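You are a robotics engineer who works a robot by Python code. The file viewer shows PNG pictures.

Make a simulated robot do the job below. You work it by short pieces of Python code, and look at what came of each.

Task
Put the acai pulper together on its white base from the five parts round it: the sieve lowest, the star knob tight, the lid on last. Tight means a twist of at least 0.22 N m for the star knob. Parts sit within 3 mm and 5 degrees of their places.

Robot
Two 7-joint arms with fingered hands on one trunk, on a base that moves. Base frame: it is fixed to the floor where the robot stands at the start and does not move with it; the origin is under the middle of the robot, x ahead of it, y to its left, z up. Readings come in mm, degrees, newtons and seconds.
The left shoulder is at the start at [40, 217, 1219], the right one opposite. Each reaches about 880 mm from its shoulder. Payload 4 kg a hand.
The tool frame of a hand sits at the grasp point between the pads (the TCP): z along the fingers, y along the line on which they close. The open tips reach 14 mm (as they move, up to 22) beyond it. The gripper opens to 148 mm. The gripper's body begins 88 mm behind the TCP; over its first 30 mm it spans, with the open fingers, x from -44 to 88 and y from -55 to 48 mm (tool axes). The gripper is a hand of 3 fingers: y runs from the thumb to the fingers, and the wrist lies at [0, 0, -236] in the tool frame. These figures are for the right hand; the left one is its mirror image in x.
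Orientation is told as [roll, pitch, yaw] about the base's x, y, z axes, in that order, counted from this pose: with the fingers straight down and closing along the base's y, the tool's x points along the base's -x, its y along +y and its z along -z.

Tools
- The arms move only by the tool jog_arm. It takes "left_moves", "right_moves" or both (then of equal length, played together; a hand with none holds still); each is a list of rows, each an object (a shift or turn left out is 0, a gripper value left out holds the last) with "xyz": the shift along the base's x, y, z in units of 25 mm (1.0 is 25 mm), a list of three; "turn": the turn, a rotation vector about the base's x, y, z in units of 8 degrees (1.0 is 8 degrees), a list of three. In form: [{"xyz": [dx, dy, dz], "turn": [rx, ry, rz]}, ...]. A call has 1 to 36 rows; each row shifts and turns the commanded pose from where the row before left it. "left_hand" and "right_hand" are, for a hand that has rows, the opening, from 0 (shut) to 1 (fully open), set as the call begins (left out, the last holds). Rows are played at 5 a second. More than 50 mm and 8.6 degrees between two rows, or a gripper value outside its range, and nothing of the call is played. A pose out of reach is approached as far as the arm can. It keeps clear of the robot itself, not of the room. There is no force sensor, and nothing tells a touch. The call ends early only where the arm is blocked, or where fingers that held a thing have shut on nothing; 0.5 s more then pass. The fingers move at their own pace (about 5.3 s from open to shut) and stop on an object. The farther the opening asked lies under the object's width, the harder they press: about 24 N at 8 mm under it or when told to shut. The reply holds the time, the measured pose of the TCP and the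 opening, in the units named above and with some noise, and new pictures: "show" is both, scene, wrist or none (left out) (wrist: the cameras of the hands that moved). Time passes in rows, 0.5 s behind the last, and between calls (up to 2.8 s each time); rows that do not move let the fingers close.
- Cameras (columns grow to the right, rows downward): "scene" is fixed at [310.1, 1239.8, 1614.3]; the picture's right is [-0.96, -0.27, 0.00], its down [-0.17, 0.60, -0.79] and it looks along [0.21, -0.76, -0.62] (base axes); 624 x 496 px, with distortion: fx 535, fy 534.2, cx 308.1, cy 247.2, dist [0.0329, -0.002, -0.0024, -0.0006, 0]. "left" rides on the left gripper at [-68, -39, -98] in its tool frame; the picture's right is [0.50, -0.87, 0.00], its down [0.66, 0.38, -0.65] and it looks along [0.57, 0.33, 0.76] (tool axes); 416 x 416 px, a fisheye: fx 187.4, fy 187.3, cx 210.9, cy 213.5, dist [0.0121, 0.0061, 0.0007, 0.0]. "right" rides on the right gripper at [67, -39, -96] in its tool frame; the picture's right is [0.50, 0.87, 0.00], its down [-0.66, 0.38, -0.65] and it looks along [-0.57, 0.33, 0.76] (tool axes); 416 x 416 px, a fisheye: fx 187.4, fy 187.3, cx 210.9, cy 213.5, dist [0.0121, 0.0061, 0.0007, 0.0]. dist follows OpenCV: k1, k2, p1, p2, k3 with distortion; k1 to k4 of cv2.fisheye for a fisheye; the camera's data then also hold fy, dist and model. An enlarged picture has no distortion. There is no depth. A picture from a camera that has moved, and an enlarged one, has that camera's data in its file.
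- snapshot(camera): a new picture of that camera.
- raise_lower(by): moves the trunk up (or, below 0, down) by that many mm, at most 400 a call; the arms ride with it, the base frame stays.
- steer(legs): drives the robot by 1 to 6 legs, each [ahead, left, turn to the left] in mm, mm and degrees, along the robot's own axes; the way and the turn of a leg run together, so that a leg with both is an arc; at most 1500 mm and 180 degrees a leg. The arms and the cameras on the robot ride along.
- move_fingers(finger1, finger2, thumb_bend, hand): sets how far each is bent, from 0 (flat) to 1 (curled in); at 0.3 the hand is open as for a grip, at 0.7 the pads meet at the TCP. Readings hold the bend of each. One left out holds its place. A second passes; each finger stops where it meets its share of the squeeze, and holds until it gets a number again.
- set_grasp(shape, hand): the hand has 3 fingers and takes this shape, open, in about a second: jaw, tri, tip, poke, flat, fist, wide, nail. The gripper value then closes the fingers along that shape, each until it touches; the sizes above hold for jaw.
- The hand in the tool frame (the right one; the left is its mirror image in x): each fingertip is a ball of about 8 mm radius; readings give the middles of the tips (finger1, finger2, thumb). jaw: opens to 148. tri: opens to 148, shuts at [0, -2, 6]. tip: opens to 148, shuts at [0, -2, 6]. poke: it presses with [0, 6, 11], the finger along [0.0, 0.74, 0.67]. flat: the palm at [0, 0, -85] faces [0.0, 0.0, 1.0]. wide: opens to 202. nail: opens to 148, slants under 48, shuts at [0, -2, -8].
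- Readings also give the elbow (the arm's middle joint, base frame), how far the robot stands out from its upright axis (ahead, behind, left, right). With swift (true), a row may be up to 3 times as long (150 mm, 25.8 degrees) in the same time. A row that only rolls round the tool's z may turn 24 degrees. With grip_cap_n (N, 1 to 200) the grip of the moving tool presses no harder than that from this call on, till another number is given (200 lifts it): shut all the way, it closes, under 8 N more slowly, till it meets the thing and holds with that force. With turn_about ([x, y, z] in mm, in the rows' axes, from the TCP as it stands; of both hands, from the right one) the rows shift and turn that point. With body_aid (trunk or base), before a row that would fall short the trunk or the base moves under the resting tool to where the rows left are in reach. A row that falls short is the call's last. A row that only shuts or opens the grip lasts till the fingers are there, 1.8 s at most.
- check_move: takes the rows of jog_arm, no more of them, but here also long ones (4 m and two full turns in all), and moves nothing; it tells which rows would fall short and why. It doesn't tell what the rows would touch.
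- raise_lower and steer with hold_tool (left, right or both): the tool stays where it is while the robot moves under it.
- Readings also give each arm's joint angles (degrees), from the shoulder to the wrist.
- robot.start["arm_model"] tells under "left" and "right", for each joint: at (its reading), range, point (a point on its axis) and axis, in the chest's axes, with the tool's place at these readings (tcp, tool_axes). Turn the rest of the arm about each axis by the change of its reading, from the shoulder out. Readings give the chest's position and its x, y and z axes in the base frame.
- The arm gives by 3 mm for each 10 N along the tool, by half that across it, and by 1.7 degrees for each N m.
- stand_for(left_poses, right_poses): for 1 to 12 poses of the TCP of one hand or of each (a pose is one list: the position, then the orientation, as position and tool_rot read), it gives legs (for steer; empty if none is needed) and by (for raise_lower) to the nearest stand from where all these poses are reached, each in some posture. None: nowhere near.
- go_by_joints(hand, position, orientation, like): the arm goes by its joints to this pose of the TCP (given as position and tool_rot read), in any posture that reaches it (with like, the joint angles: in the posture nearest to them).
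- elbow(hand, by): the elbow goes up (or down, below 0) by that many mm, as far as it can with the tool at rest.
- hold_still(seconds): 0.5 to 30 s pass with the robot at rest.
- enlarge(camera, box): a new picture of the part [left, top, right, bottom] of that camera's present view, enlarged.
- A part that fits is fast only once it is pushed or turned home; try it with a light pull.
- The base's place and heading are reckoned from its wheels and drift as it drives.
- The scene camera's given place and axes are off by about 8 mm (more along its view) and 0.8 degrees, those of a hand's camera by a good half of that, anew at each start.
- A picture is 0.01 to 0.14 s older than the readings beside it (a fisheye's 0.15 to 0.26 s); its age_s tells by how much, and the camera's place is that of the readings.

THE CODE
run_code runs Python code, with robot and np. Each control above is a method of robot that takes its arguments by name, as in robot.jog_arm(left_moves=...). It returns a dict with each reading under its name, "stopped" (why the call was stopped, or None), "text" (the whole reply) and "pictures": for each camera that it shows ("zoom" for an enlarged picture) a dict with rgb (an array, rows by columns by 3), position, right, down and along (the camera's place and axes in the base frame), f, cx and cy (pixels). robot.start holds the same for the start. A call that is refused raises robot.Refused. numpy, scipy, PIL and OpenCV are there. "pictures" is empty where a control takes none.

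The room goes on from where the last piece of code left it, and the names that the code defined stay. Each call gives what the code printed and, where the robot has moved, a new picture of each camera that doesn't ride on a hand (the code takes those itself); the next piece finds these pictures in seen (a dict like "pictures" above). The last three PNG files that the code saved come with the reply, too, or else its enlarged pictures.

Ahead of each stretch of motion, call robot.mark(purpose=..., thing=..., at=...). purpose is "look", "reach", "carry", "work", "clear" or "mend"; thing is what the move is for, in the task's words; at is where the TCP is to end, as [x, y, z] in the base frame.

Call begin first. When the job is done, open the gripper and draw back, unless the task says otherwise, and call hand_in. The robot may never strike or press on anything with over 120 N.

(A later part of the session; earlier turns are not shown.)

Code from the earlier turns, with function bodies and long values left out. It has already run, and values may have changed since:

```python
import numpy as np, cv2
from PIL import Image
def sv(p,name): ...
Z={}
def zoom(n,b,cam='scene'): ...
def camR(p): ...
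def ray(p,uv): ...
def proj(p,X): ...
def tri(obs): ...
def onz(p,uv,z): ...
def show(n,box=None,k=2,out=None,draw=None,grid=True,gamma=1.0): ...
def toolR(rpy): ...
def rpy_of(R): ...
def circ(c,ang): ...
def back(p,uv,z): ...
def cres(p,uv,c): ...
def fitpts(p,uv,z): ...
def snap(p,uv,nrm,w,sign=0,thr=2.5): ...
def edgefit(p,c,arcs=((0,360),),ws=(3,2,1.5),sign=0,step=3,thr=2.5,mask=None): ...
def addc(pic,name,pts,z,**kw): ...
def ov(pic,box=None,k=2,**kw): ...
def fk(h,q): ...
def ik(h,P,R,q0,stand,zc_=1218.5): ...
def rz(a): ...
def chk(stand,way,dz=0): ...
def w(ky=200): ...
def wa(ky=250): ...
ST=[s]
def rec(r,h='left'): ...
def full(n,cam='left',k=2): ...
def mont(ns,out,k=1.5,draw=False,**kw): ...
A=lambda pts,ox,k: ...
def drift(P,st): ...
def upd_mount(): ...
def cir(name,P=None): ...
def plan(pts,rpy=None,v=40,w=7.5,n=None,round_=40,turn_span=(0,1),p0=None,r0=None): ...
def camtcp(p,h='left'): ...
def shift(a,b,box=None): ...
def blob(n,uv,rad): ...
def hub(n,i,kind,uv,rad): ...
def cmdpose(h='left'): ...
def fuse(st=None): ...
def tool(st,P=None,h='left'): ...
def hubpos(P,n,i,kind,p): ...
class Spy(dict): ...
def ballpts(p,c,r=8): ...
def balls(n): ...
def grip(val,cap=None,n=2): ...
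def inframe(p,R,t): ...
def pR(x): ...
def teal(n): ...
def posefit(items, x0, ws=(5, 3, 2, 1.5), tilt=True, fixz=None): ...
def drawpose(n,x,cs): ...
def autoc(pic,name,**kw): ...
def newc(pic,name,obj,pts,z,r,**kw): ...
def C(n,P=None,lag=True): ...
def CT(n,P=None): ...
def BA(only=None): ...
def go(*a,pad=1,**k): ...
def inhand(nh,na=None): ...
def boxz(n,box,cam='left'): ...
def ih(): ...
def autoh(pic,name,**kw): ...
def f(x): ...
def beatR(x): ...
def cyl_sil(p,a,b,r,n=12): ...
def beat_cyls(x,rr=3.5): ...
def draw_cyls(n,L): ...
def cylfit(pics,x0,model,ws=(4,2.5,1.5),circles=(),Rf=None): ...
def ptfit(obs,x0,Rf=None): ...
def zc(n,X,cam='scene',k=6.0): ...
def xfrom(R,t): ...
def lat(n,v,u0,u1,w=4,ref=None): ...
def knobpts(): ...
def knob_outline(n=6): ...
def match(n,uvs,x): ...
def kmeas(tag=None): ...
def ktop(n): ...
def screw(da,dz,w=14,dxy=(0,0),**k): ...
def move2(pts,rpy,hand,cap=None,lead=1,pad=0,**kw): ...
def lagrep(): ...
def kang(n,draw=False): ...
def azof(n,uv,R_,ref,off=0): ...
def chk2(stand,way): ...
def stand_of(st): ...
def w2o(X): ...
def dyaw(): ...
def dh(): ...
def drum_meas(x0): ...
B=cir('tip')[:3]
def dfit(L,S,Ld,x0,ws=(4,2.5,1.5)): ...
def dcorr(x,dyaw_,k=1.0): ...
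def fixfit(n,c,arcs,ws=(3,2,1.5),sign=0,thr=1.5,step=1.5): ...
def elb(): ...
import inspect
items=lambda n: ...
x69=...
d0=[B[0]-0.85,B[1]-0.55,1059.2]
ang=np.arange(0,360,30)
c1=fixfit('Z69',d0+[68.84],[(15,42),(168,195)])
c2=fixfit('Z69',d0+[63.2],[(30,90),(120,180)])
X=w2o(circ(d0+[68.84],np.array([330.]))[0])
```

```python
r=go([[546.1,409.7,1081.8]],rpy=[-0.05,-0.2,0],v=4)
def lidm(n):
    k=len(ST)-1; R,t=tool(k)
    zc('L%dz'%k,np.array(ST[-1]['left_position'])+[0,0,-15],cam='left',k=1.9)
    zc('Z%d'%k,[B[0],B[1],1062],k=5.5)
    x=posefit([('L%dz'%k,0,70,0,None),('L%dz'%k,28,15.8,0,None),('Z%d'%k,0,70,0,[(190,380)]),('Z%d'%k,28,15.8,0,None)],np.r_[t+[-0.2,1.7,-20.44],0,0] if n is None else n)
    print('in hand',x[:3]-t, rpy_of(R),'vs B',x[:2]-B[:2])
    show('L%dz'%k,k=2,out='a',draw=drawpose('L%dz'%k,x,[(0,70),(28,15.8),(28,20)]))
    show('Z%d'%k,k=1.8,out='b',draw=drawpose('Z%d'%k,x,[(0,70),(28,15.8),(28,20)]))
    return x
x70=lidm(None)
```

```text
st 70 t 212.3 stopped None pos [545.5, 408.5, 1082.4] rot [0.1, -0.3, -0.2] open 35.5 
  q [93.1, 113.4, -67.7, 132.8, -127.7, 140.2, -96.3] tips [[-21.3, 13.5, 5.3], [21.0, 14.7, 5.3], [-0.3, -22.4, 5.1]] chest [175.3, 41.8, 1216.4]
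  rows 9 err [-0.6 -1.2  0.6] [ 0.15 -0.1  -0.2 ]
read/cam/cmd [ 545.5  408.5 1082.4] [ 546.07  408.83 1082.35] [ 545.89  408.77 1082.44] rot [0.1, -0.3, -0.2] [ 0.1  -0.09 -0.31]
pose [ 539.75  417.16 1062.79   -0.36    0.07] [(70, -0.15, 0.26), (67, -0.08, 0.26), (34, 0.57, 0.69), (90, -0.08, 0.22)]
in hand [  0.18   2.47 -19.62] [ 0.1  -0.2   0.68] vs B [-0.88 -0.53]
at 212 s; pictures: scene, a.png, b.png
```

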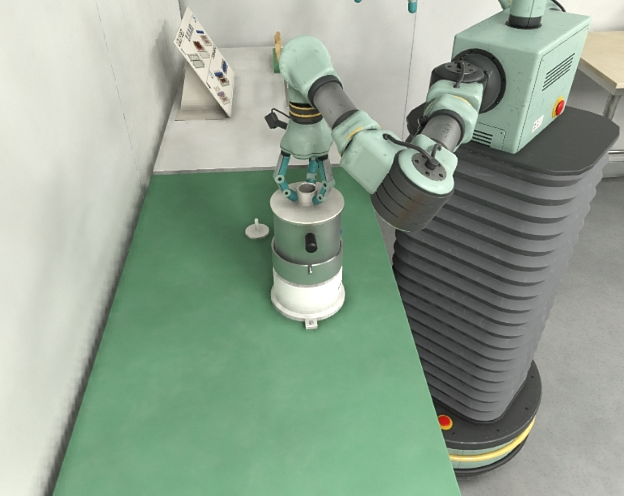

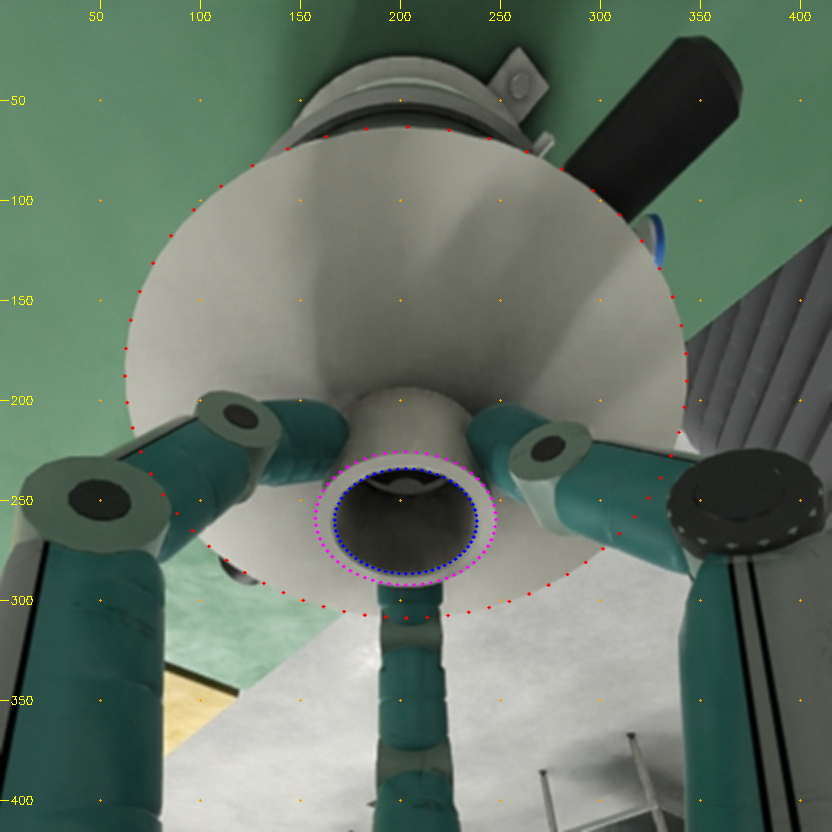

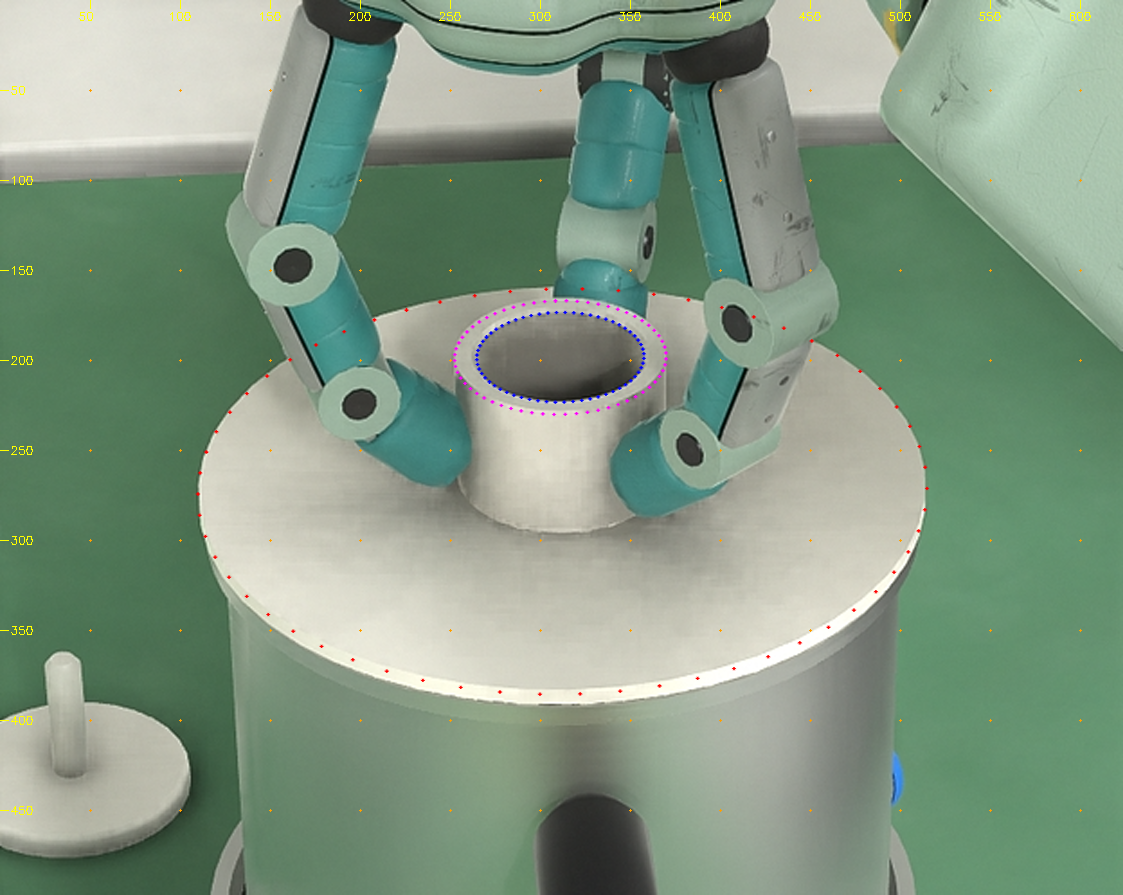

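```python
robot.mark(purpose='work',thing='lid',at=[546.1,410.0,1076.5])
r=go([[546.1,410.0,1076.5]],v=2.5)
x71=lidm(x70)
a=Z['Z70']['rgb'].astype(float); b=Z['Z71']['rgb'].astype(float)
Image.fromarray(cv2.resize(np.clip(128+(a-b)*2,0,255).astype(np.uint8),None,fx=1.6,fy=1.6)).save('c.png')
```

```text
st 71 t 213.9 stopped None pos [546.4, 408.6, 1082.2] rot [0.2, -0.4, -0.2] open 35.6 
  q [93.2, 113.6, -68.2, 132.7, -127.7, 139.5, -96.1] tips [[-21.3, 13.5, 5.3], [21.0, 14.7, 5.3], [0.6, -21.7, 3.3]] chest [173.3, 40.9, 1216.3]
  rows 5 err [ 0.3 -1.4  5.7] [ 0.25 -0.2  -0.2 ]
read/cam/cmd [ 546.4  408.6 1082.2] [ 545.25  407.52 1082.63] [ 546.19  408.61 1076.83] rot [0.2, -0.4, -0.2] [ 0.16 -0.24 -0.21]
pose [ 539.57  416.7  1062.53   -0.25   -0.28] [(40, 0.32, 0.46), (68, 0.05, 0.54), (32, -0.0, 0.14), (89, -0.24, 0.47)]
in hand [  0.14   2.79 -19.93] [ 0.18 -0.32  0.73] vs B [-1.06 -0.99]
at 214 s; pictures: scene, a.png, b.png, c.png
```

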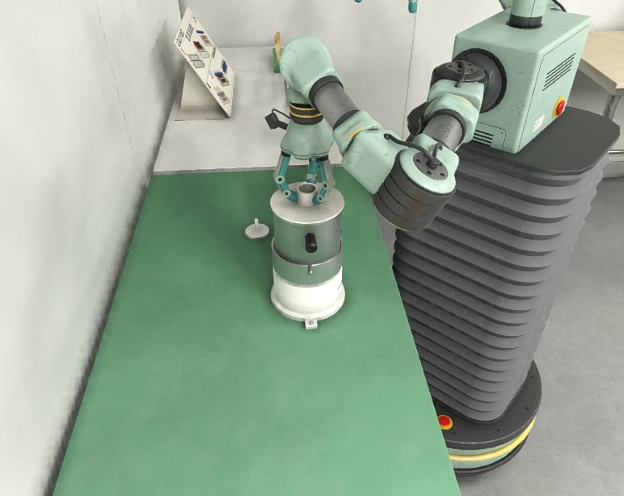

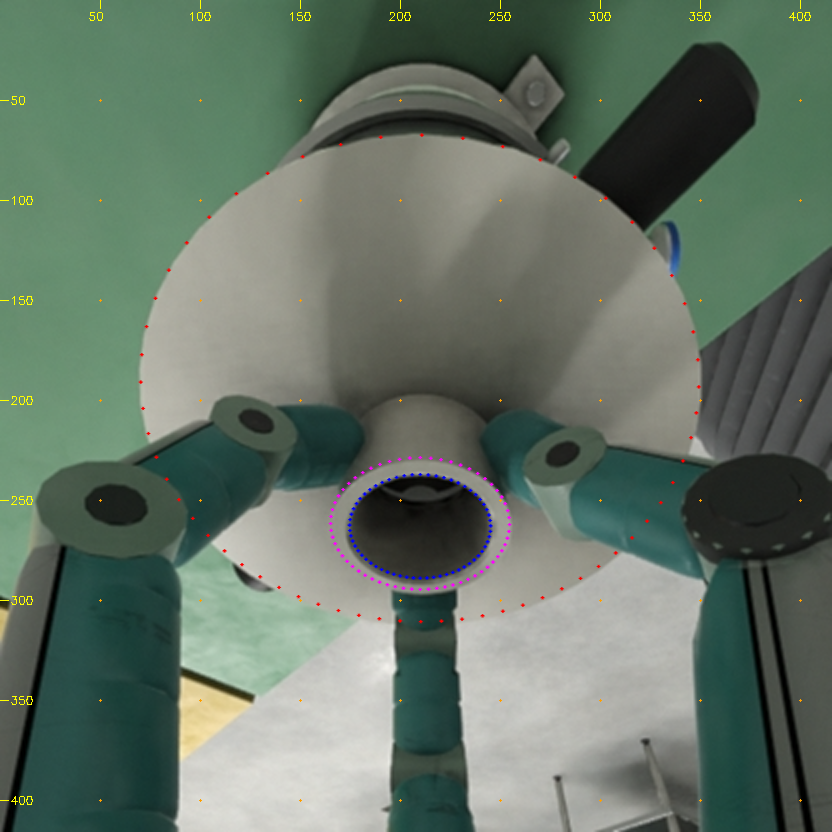

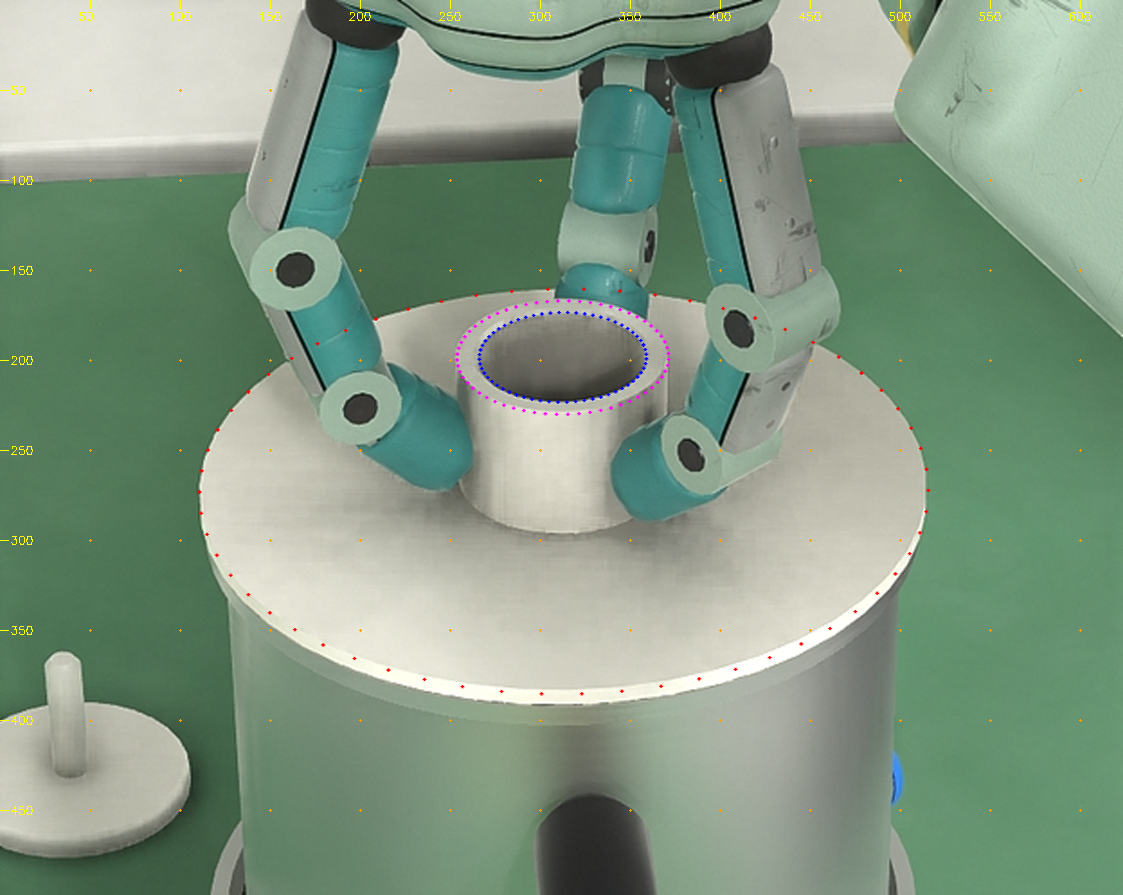

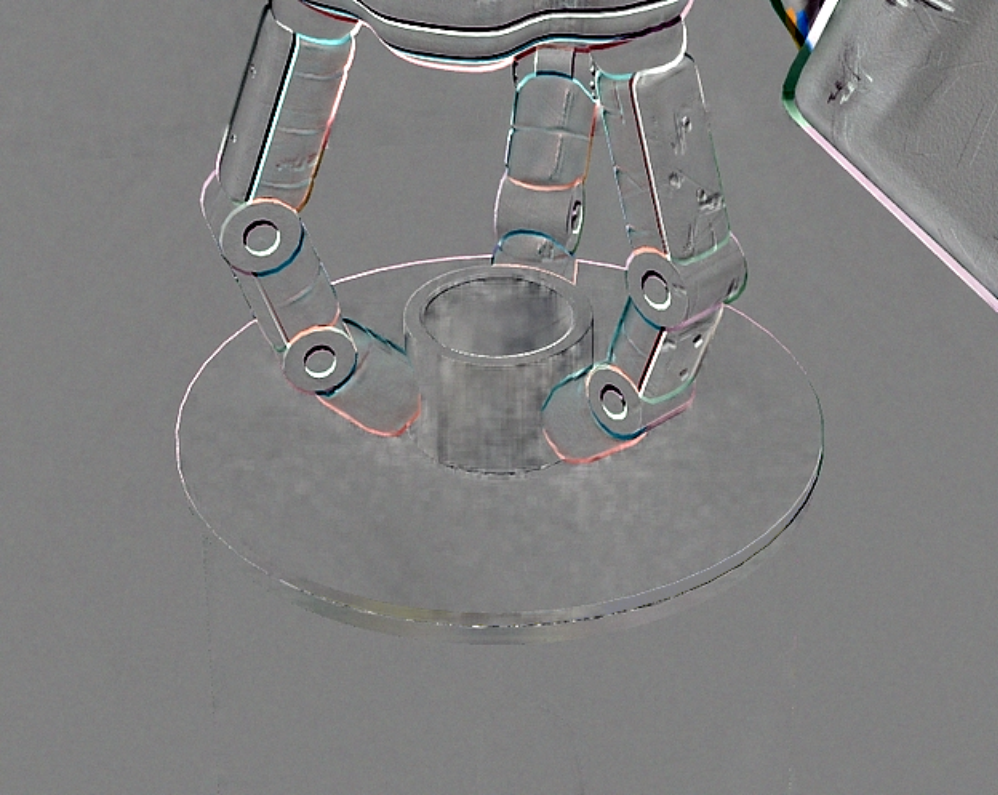

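```python
def prof(n,az,r,z0,z1,c=None,daz=4):
    p=C(n); zs=np.arange(z0,z1,0.1); im=Z[n]['rgb'].astype(np.float32); out=[]
    c=c if c is not None else d0[:2]
    for z in zs:
        uv=proj(p,circ([c[0],c[1],z,r],np.arange(az-daz,az+daz,0.25))).astype(np.float32)
        out.append(cv2.remap(im,uv[None,:,0].copy(),uv[None,:,1].copy(),cv2.INTER_LINEAR)[0].mean(0))
    out=np.array(out); g=np.linalg.norm(np.gradient(out,axis=0),axis=1)*10
    from scipy.signal import find_peaks
    from scipy.ndimage import gaussian_filter1d
    g=gaussian_filter1d(g,2.5); pk,_=find_peaks(g,prominence=2.5)
    print(n,az,[(round(zs[i],1),int(g[i])) for i in pk])
for az in (45,75,106,137,167):
    for n in ('Z69','Z70','Z71'): prof(n,az,68.84,1050,1066 if n!='Z69' else 1084)
show('Z71',[100,290,320,420],k=5,out='a'); show('Z71',[310,290,530,420],k=5,out='b'); show('Z69',[95,270,315,430],k=5,out='c');
```

```text
Z69 45 [(np.float64(1054.4), 18), (np.float64(1056.3), 8), (np.float64(1058.5), 19), (np.float64(1066.6), 35), (np.float64(1068.2), 30), (np.float64(1070.0), 13), (np.float64(1076.1), 275), (np.float64(1079.4), 14)]
Z70 45 [(np.float64(1054.4), 17), (np.float64(1058.6), 119), (np.float64(1061.8), 21)]
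Z71 45 [(np.float64(1054.4), 16), (np.float64(1058.7), 120), (np.float64(1061.9), 21)]
Z69 75 [(np.float64(1054.6), 25), (np.float64(1058.6), 17), (np.float64(1062.6), 160), (np.float64(1076.1), 241), (np.float64(1079.8), 41)]
Z70 75 [(np.float64(1054.5), 25), (np.float64(1059.2), 193), (np.float64(1062.4), 25)]
Z71 75 [(np.float64(1054.5), 45), (np.float64(1059.2), 198), (np.float64(1062.5), 39)]
Z69 106 [(np.float64(1054.6), 42), (np.float64(1058.6), 33), (np.float64(1061.9), 170), (np.float64(1065.9), 24), (np.float64(1068.7), 7), (np.float64(1071.4), 7), (np.float64(1074.6), 309), (np.float64(1076.6), 138), (np.float64(1079.9), 112)]
Z70 106 [(np.float64(1054.5), 30), (np.float64(1059.4), 265), (np.float64(1062.6), 75)]
Z71 106 [(np.float64(1054.5), 51), (np.float64(1056.9), 6), (np.float64(1059.4), 262), (np.float64(1062.6), 90)]
Z69 137 [(np.float64(1054.6), 16), (np.float64(1058.7), 59), (np.float64(1062.6), 161), (np.float64(1076.0), 271), (np.float64(1079.7), 118)]
Z70 137 [(np.float64(1054.6), 17), (np.float64(1059.2), 180), (np.float64(1062.7), 86)]
Z71 137 [(np.float64(1054.6), 9), (np.float64(1059.1), 180), (np.float64(1062.5), 87)]
Z69 167 [(np.float64(1054.4), 6), (np.float64(1058.6), 85), (np.float64(1067.2), 37), (np.float64(1075.5), 284), (np.float64(1078.8), 82)]
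Z70 167 [(np.float64(1054.5), 11), (np.float64(1058.6), 246), (np.float64(1062.1), 69)]
Z71 167 [(np.float64(1054.4), 8), (np.float64(1058.4), 239), (np.float64(1061.7), 75)]
at 214 s; pictures: a.png, b.png, c.png
```

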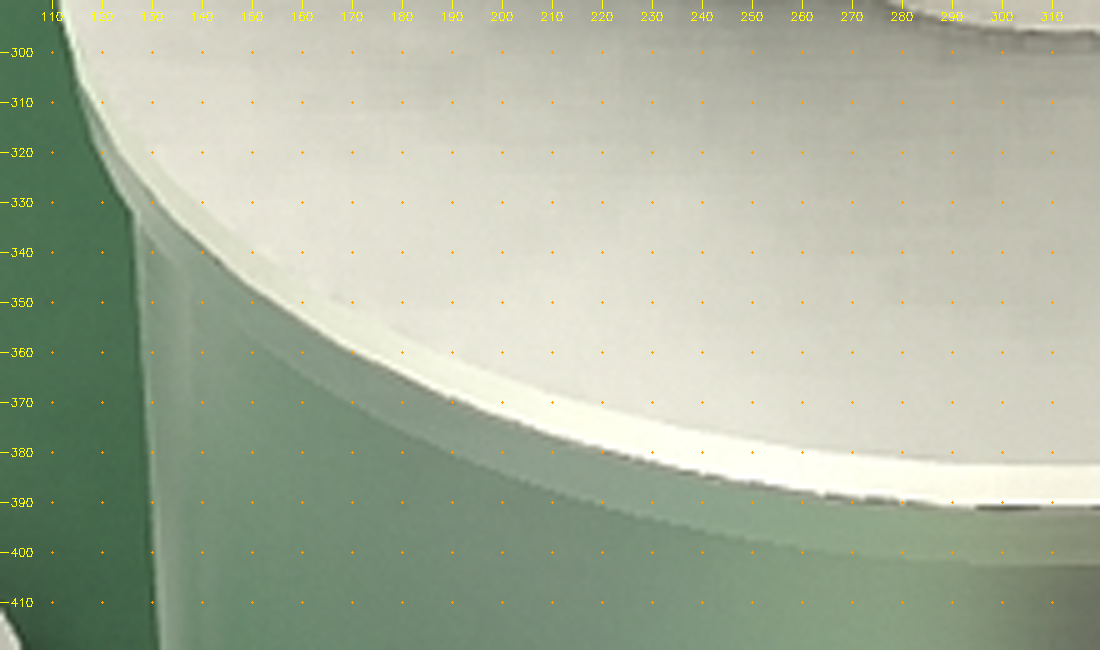

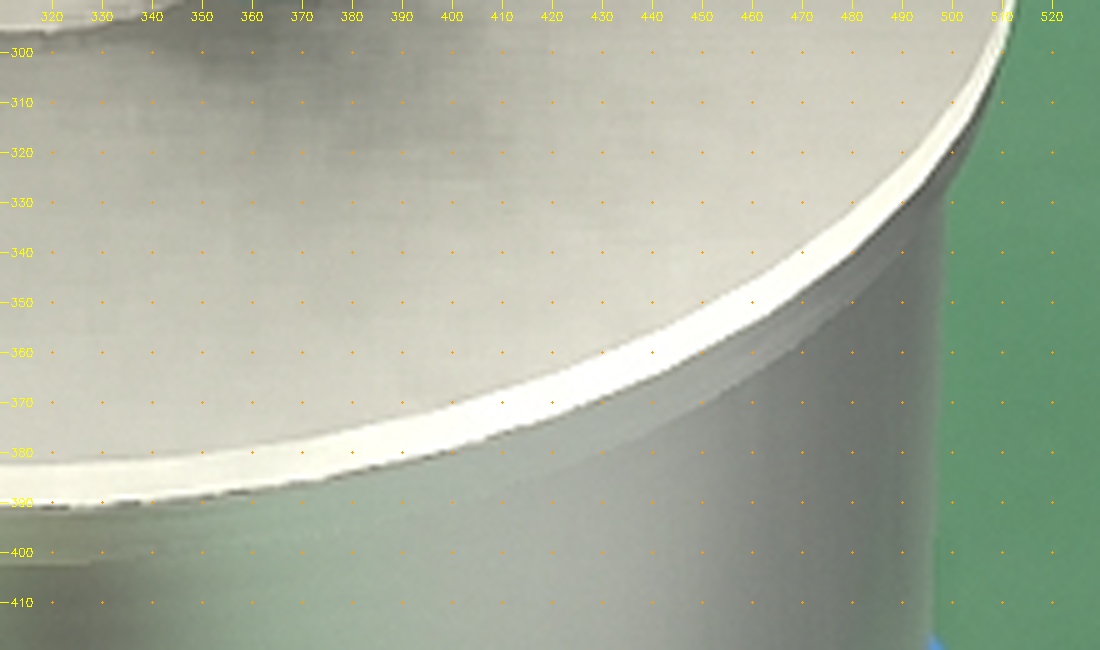

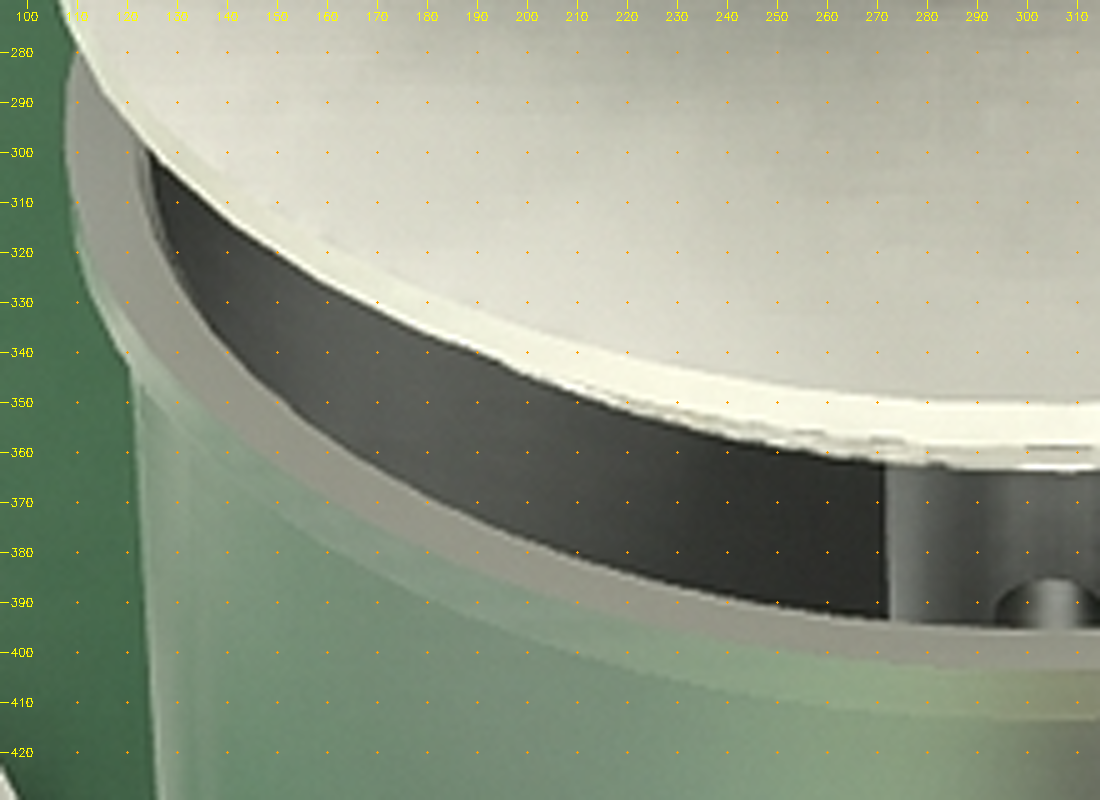

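```python
def sil(n,v0,v1,uL,uR,step=1):
    im=Z[n]['rgb'].astype(float); out=[]
    gr=(im[...,1]-0.5*(im[...,0]+im[...,2]))
    for v in range(v0,v1,step):
        row=im[v,:,0]; res=[]
        for u0,s in ((uL,1),(uR,-1)):
            bg=row[u0-2:u0+3].mean(); u=u0
            while abs(row[u]-bg)<18: u+=s
            fg=row[u+2*s]; us=np.arange(u-3*s,u+3*s,s); f=np.clip((row[us]-bg)/(fg-bg),0,1)
            res.append(us[-1]+0.5*s-s*f.sum())
        out.append([v]+res)
    return np.array(out)
for n,v0,v1,uL,uR in (('Z69',225,260,95,518),('Z69',284,312,100,512),('Z71',255,300,103,522)):
    s=sil(n,v0,v1,uL,uR,3); p=C(n); D=np.array(d0[:2])-p['position'][:2]; a0=np.arctan2(D[1],D[0])
    A=np.array([[np.sin(np.arctan2(*ray(p,np.array([u,v]))[1][1::-1])-a0)*np.linalg.norm(D) for u in (a,b)] for v,a,b in s])
    print(n); print(np.c_[s,A,(A[:,0]-A[:,1])/2].round(2))
zc('Z71l',circ(d0+[60],np.array([16.]))[0],k=6); zc('Z71r',circ(d0+[60],np.array([196.]))[0],k=6)
show('Z71',[100,240,160,345],k=9,out='a'); show('Z71',[465,240,525,345],k=9,out='b');
```

```text
Z69
[[225.   105.19 509.47  68.21 -69.42  68.82]
 [228.   104.54 510.11  68.49 -69.68  69.08]
 [231.   103.84 510.97  68.79 -70.01  69.4 ]
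 [234.   103.44 510.94  68.99 -70.04  69.52]
 [237.   102.73 511.04  69.3  -70.11  69.7 ]
 [240.   102.77 510.97  69.35 -70.13  69.74]
 [243.   102.85 510.99  69.39 -70.17  69.78]
 [246.   102.87 510.79  69.44 -70.14  69.79]
 [249.   102.98 510.98  69.47 -70.25  69.86]
 [252.   103.11 510.55  69.49 -70.14  69.82]
 [255.   103.29 510.47  69.49 -70.15  69.82]
 [258.   103.66 509.64  69.43 -69.91  69.67]]
Z69
[[284.   108.53 504.98  68.33 -68.65  68.49]
 [287.   107.78 505.44  68.65 -68.85  68.75]
 [290.   107.75 505.6   68.73 -68.94  68.83]
 [293.   107.66 505.6   68.82 -68.98  68.9 ]
 [296.   107.5  505.2   68.94 -68.88  68.91]
 [299.   107.36 505.09  69.05 -68.88  68.97]
 [302.   107.64 504.76  69.02 -68.81  68.91]
 [305.   108.17 504.15  68.91 -68.64  68.77]
 [308.   108.55 503.73  68.84 -68.53  68.69]
 [311.   109.15 502.95  68.7  -68.3   68.5 ]]
Z71
[[255.   112.91 512.17  68.33 -69.    68.66]
 [258.   112.27 512.95  68.61 -69.31  68.96]
 [261.   111.59 513.72  68.91 -69.61  69.26]
 [264.   111.01 514.    69.17 -69.74  69.46]
 [267.   110.68 513.93  69.35 -69.76  69.56]
 [270.   110.15 513.94  69.6  -69.8   69.7 ]
 [273.   110.29 513.99  69.61 -69.86  69.74]
 [276.   110.55 513.89  69.59 -69.86  69.73]
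 [279.   110.71 513.95  69.6  -69.92  69.76]
 [282.   110.8  513.83  69.63 -69.92  69.78]
 [285.   110.98 513.72  69.64 -69.92  69.78]
 [288.   111.12 512.96  69.66 -69.7   69.68]
 [291.   111.47 512.52  69.6  -69.59  69.6 ]
 [294.   112.14 511.59  69.43 -69.31  69.37]
 [297.   113.06 510.8   69.18 -69.08  69.13]]
at 214 s; pictures: a.png, b.png
```

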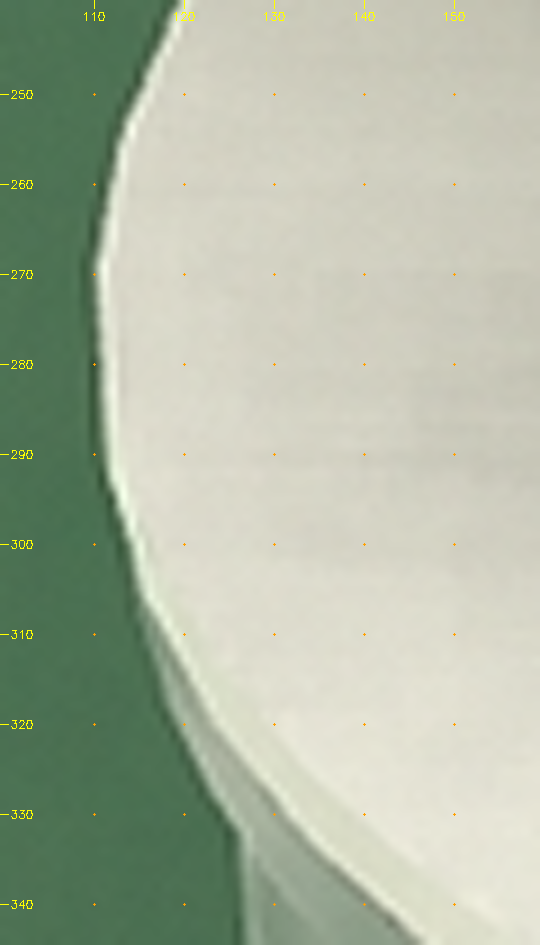

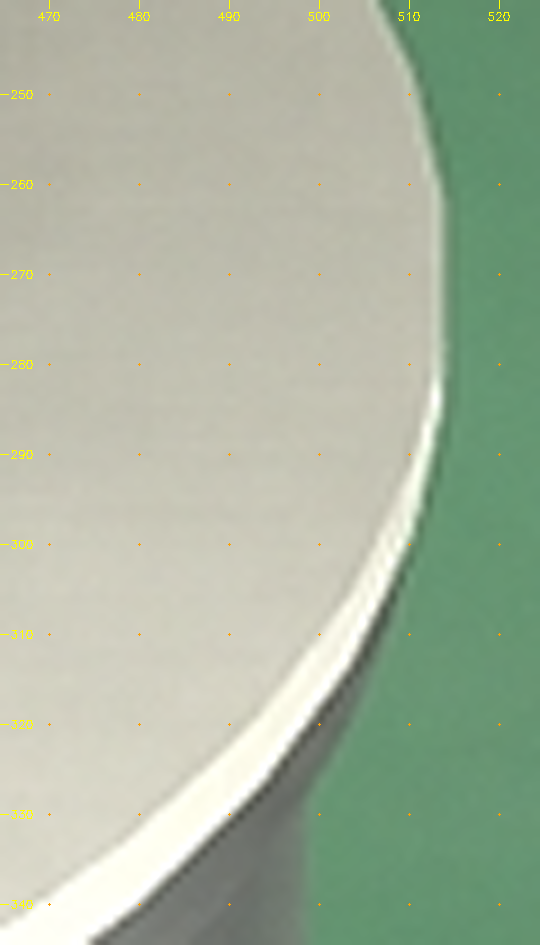

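```python
zc('L71r',X,cam='left',k=6)
show('L71r',k=2.4,out='a',draw=[proj(C('L71r'),circ(d0+[68.84],np.arange(0,360,5))),proj(C('L71r'),circ(cir('rim_o'),np.arange(0,360,5)))]+drawpose('L71r',x71,[(0,70)]),gamma=0.7)
from scipy.signal import find_peaks
from scipy.ndimage import gaussian_filter1d
print(cir('rim_o'))
for n in ('L69r','L71r'):
    p=C(n); e=np.array([np.cos(np.radians(-29)),np.sin(np.radians(-29)),0]); f=np.array([-e[1],e[0],0])
    im=Z[n]['rgb'].astype(np.float32); ss=np.arange(-0.15,0.12,0.0003); out=[]
    for s in ss:
        uv=proj(p,p['position']+100*(np.array([0,0,-1.])+s*e+np.linspace(-0.01,0.01,9)[:,None]*f)).astype(np.float32)
        out.append(cv2.remap(im,uv[None,:,0].copy(),uv[None,:,1].copy(),cv2.INTER_LINEAR)[0].mean(0))
    g=gaussian_filter1d(np.linalg.norm(np.gradient(np.array(out),axis=0),axis=1),2); pk,_=find_peaks(g,prominence=0.6)
    print(n,'cam r',((p['position']-np.array(d0))@e).round(2),'z',p['position'][2].round(2),[(float(round(ss[i],4)),float(round(g[i],1))) for i in pk])
```

```text
[540.59 417.74 962.46  71.93]
L69r cam r 78.9 z 1194.1 [(-0.0807, 7.800000190734863), (-0.075, 8.600000381469727), (-0.0621, 2.4000000953674316), (-0.0561, 4.599999904632568), (-0.051, 1.7999999523162842), (-0.0423, 12.0), (-0.0264, 6.0), (-0.0225, 12.600000381469727), (-0.0177, 6.5), (0.0045, 19.700000762939453), (0.1125, 17.799999237060547)]
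L71r cam r 78.97 z 1176.48 [(-0.0786, 14.699999809265137), (-0.0672, 2.4000000953674316), (-0.0612, 6.900000095367432), (-0.0471, 11.399999618530273), (-0.03, 5.800000190734863), (-0.0246, 12.600000381469727), (-0.0186, 6.300000190734863), (0.0045, 20.600000381469727), (0.1047, 19.299999237060547)]
at 214 s; pictures: a.png
```

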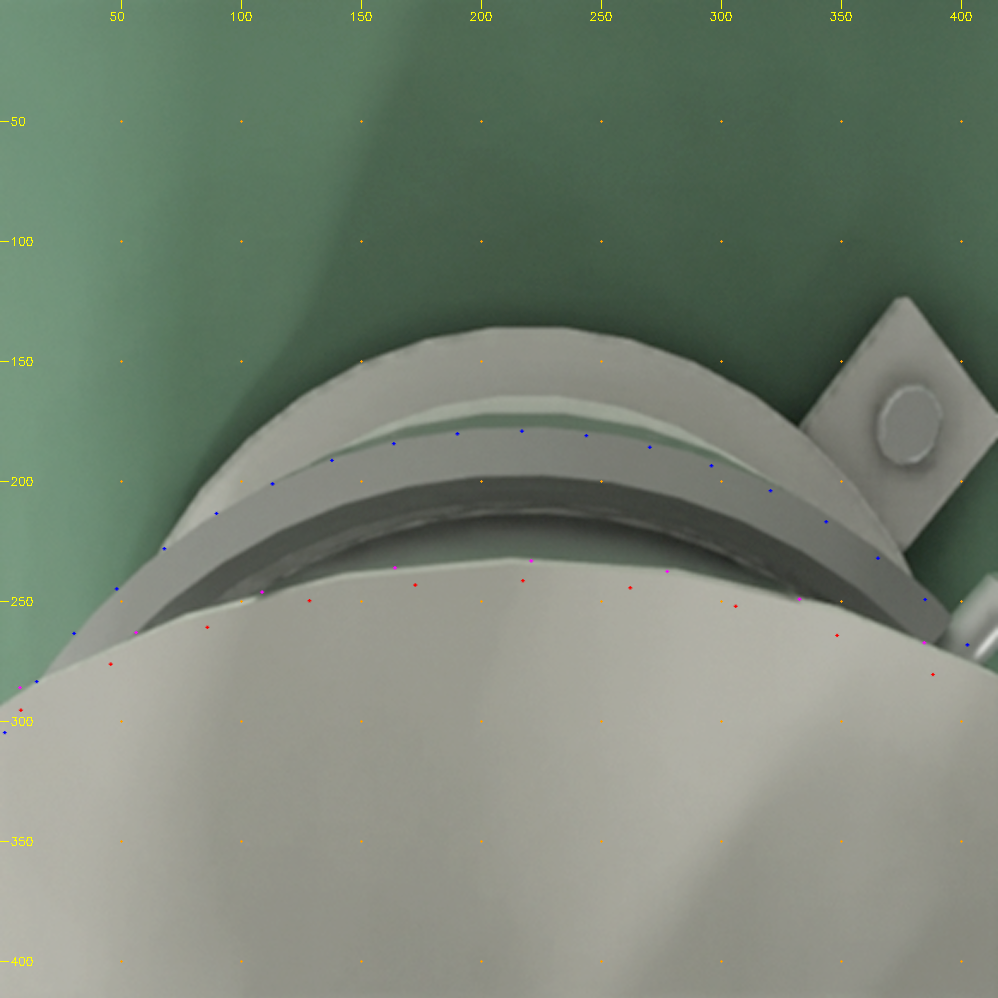

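```python
robot.mark(purpose='work',thing='lid',at=[546.1,410.3,1083.5])
r=go([[546.1,410.3,1083.5]],v=3)
x72=lidm(x71+[0,0,1,0,0])
for az in (45,106,167): prof('Z72',az,68.84,1050,1068)
a=Z['Z71']['rgb'].astype(float); b=Z['Z72']['rgb'].astype(float)
Image.fromarray(cv2.resize(np.clip(128+(a-b)*2,0,255).astype(np.uint8),None,fx=1.6,fy=1.6)).save('c.png')
zc('N72',[B[0]-24,B[1]+68,960],k=6); show('N72',k=1.6,out='d');
```

```text
st 72 t 215.6 stopped None pos [545.6, 410.6, 1084.2] rot [0.1, -0.3, -0.2] open 34.9 
  q [92.6, 113.6, -67.1, 132.5, -127.4, 140.0, -96.7] tips [[-21.3, 13.5, 5.3], [20.5, 13.5, 4.7], [-0.2, -22.6, 4.6]] chest [174.4, 42.9, 1216.3]
  rows 5 err [-0.5  0.3  0.7] [ 0.15 -0.1  -0.2 ]
read/cam/cmd [ 545.6  410.6 1084.2] [ 545.75  409.32 1084.56] [ 545.76  409.23 1083.74] rot [0.1, -0.3, -0.2] [ 0.   -0.12 -0.35]
pose [ 539.74  418.17 1064.01   -0.59    0.16] [(60, 0.58, 0.79), (75, 0.35, 0.69), (34, 0.08, 0.32), (87, -0.22, 0.33)]
in hand [  0.33   2.64 -20.11] [ 0.05 -0.21  0.66] vs B [-0.88  0.48]
Z72 45 [(np.float64(1054.3), 12), (np.float64(1058.2), 110), (np.float64(1061.5), 24)]
Z72 106 [(np.float64(1054.5), 32), (np.float64(1059.4), 257), (np.float64(1062.9), 100)]
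Z72 167 [(np.float64(1054.5), 6), (np.float64(1059.8), 197), (np.float64(1063.0), 75)]
at 216 s; pictures: scene, b.png, c.png, d.png
```

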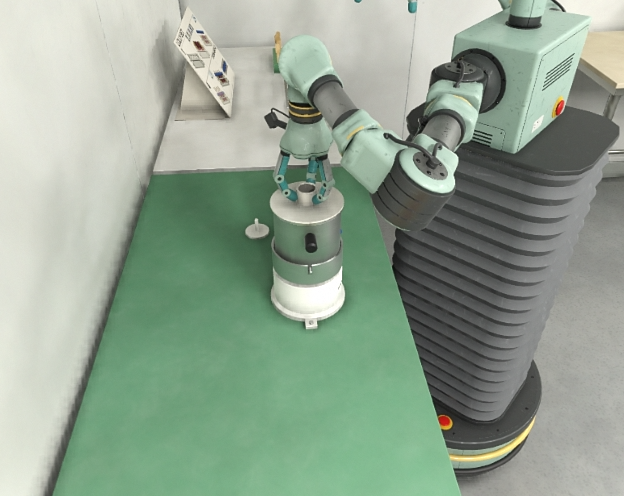

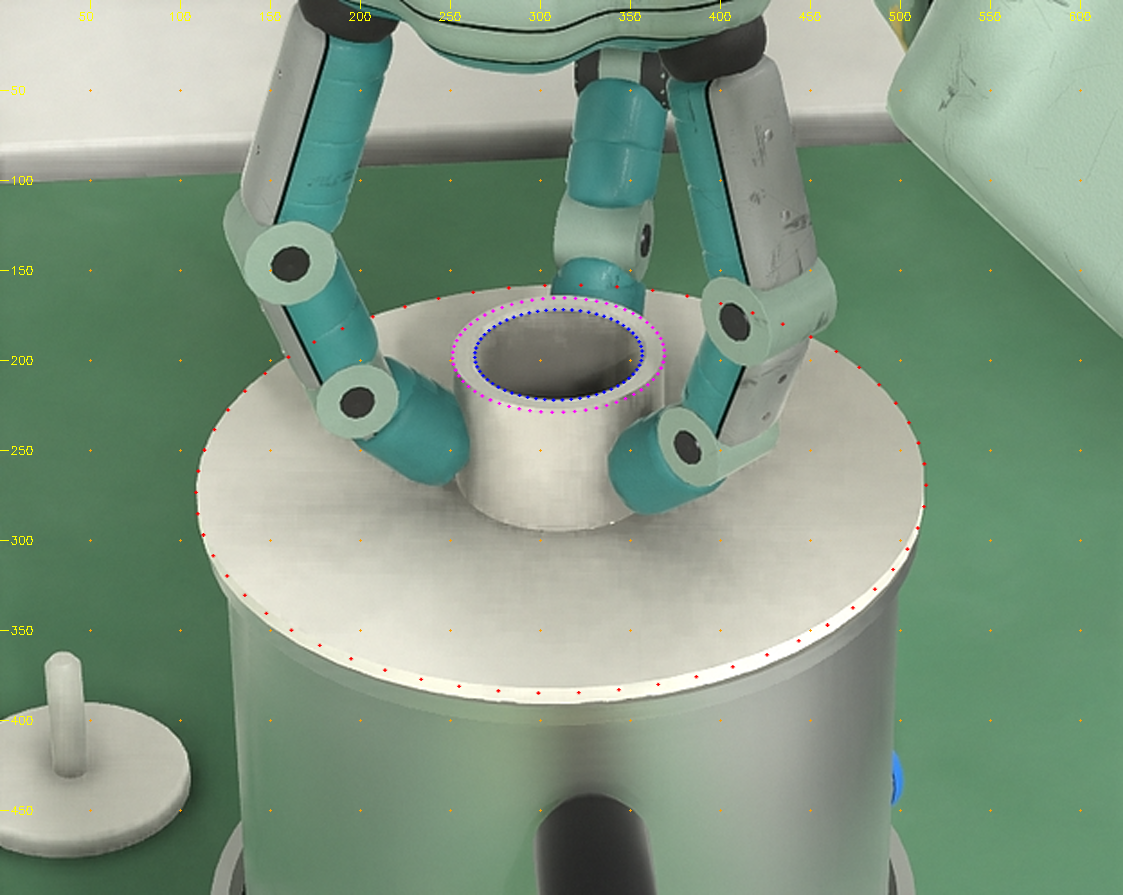

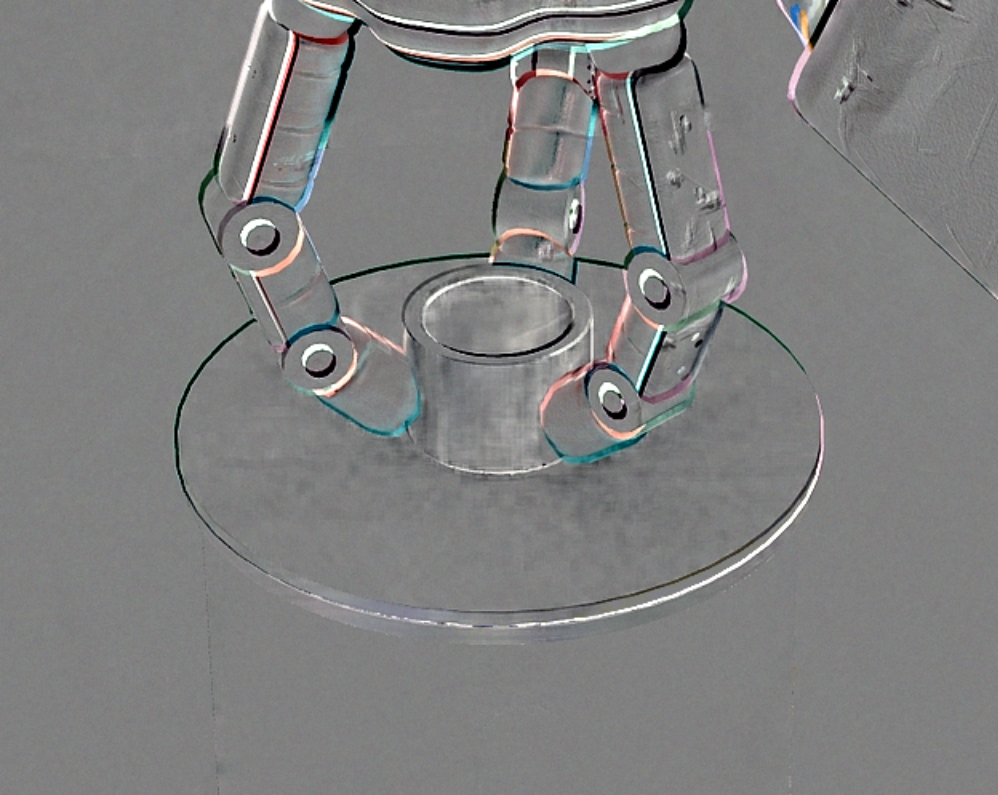

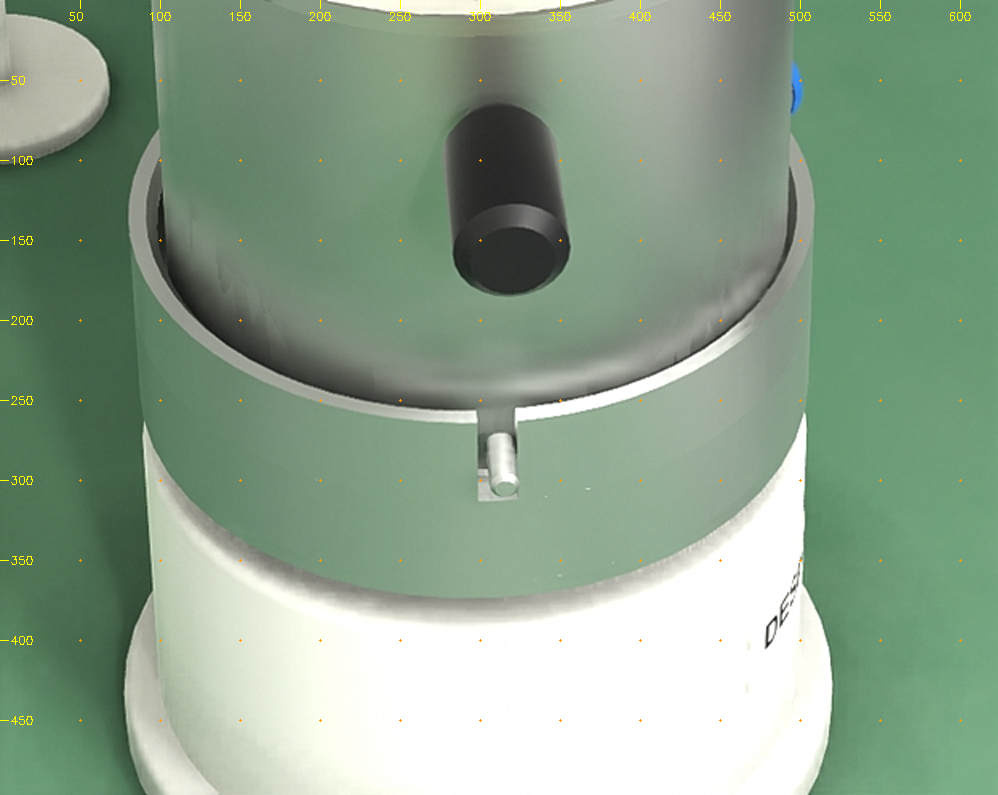

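```python
robot.mark(purpose='work',thing='lid',at=[546.0,410.2,1070.5])
r=go([[546.0,410.2,1070.5]],rpy=[0.1,-0.2,0],v=3.5)
x73=lidm(x71)
for az in (45,75,106,137,167): prof('Z73',az,68.84,1050,1068)
a=Z['Z71']['rgb'].astype(float); b=Z['Z73']['rgb'].astype(float)
Image.fromarray(cv2.resize(np.clip(128+(a-b)*2,0,255).astype(np.uint8),None,fx=1.6,fy=1.6)).save('c.png')
print(cmdpose())
```

```text
st 73 t 217.2 stopped None pos [546.7, 408.4, 1080.4] rot [0.1, -0.6, -0.1] open 37.6 
  q [93.0, 114.0, -68.6, 132.7, -127.2, 138.2, -95.7] tips [[-21.0, 13.5, 4.7], [22.0, 13.2, 4.2], [0.5, -22.3, 4.5]] chest [171.3, 39.0, 1215.3]
  rows 7 err [ 0.7 -1.8  9.9] [ 0.  -0.4 -0.1]
read/cam/cmd [ 546.7  408.4 1080.4] [ 545.14  409.77 1079.9 ] [ 546.58  409.23 1071.34] rot [0.1, -0.6, -0.1] [ 0.12 -0.58 -0.22]
pose [ 539.62  417.46 1062.53    0.1     0.12] [(72, -0.3, 0.32), (71, -0.08, 0.48), (26, 0.57, 0.92), (90, 0.09, 0.21)]
in hand [  0.17   2.27 -17.57] [ 0.11 -0.59  0.77] vs B [-1.   -0.23]
Z73 45 [(np.float64(1054.3), 22), (np.float64(1058.5), 115), (np.float64(1061.8), 19)]
Z73 75 [(np.float64(1054.5), 45), (np.float64(1059.1), 203), (np.float64(1062.4), 37)]
Z73 106 [(np.float64(1054.5), 53), (np.float64(1059.3), 215), (np.float64(1062.5), 88)]
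Z73 137 [(np.float64(1054.6), 8), (np.float64(1059.0), 189), (np.float64(1062.4), 90), (np.float64(1066.7), 5)]
Z73 167 [(np.float64(1054.5), 9), (np.float64(1058.3), 237), (np.float64(1061.6), 74), (np.float64(1066.8), 3)]
[ 546.58  409.23 1071.34]
at 217 s; pictures: scene, a.png, b.png, c.png
```

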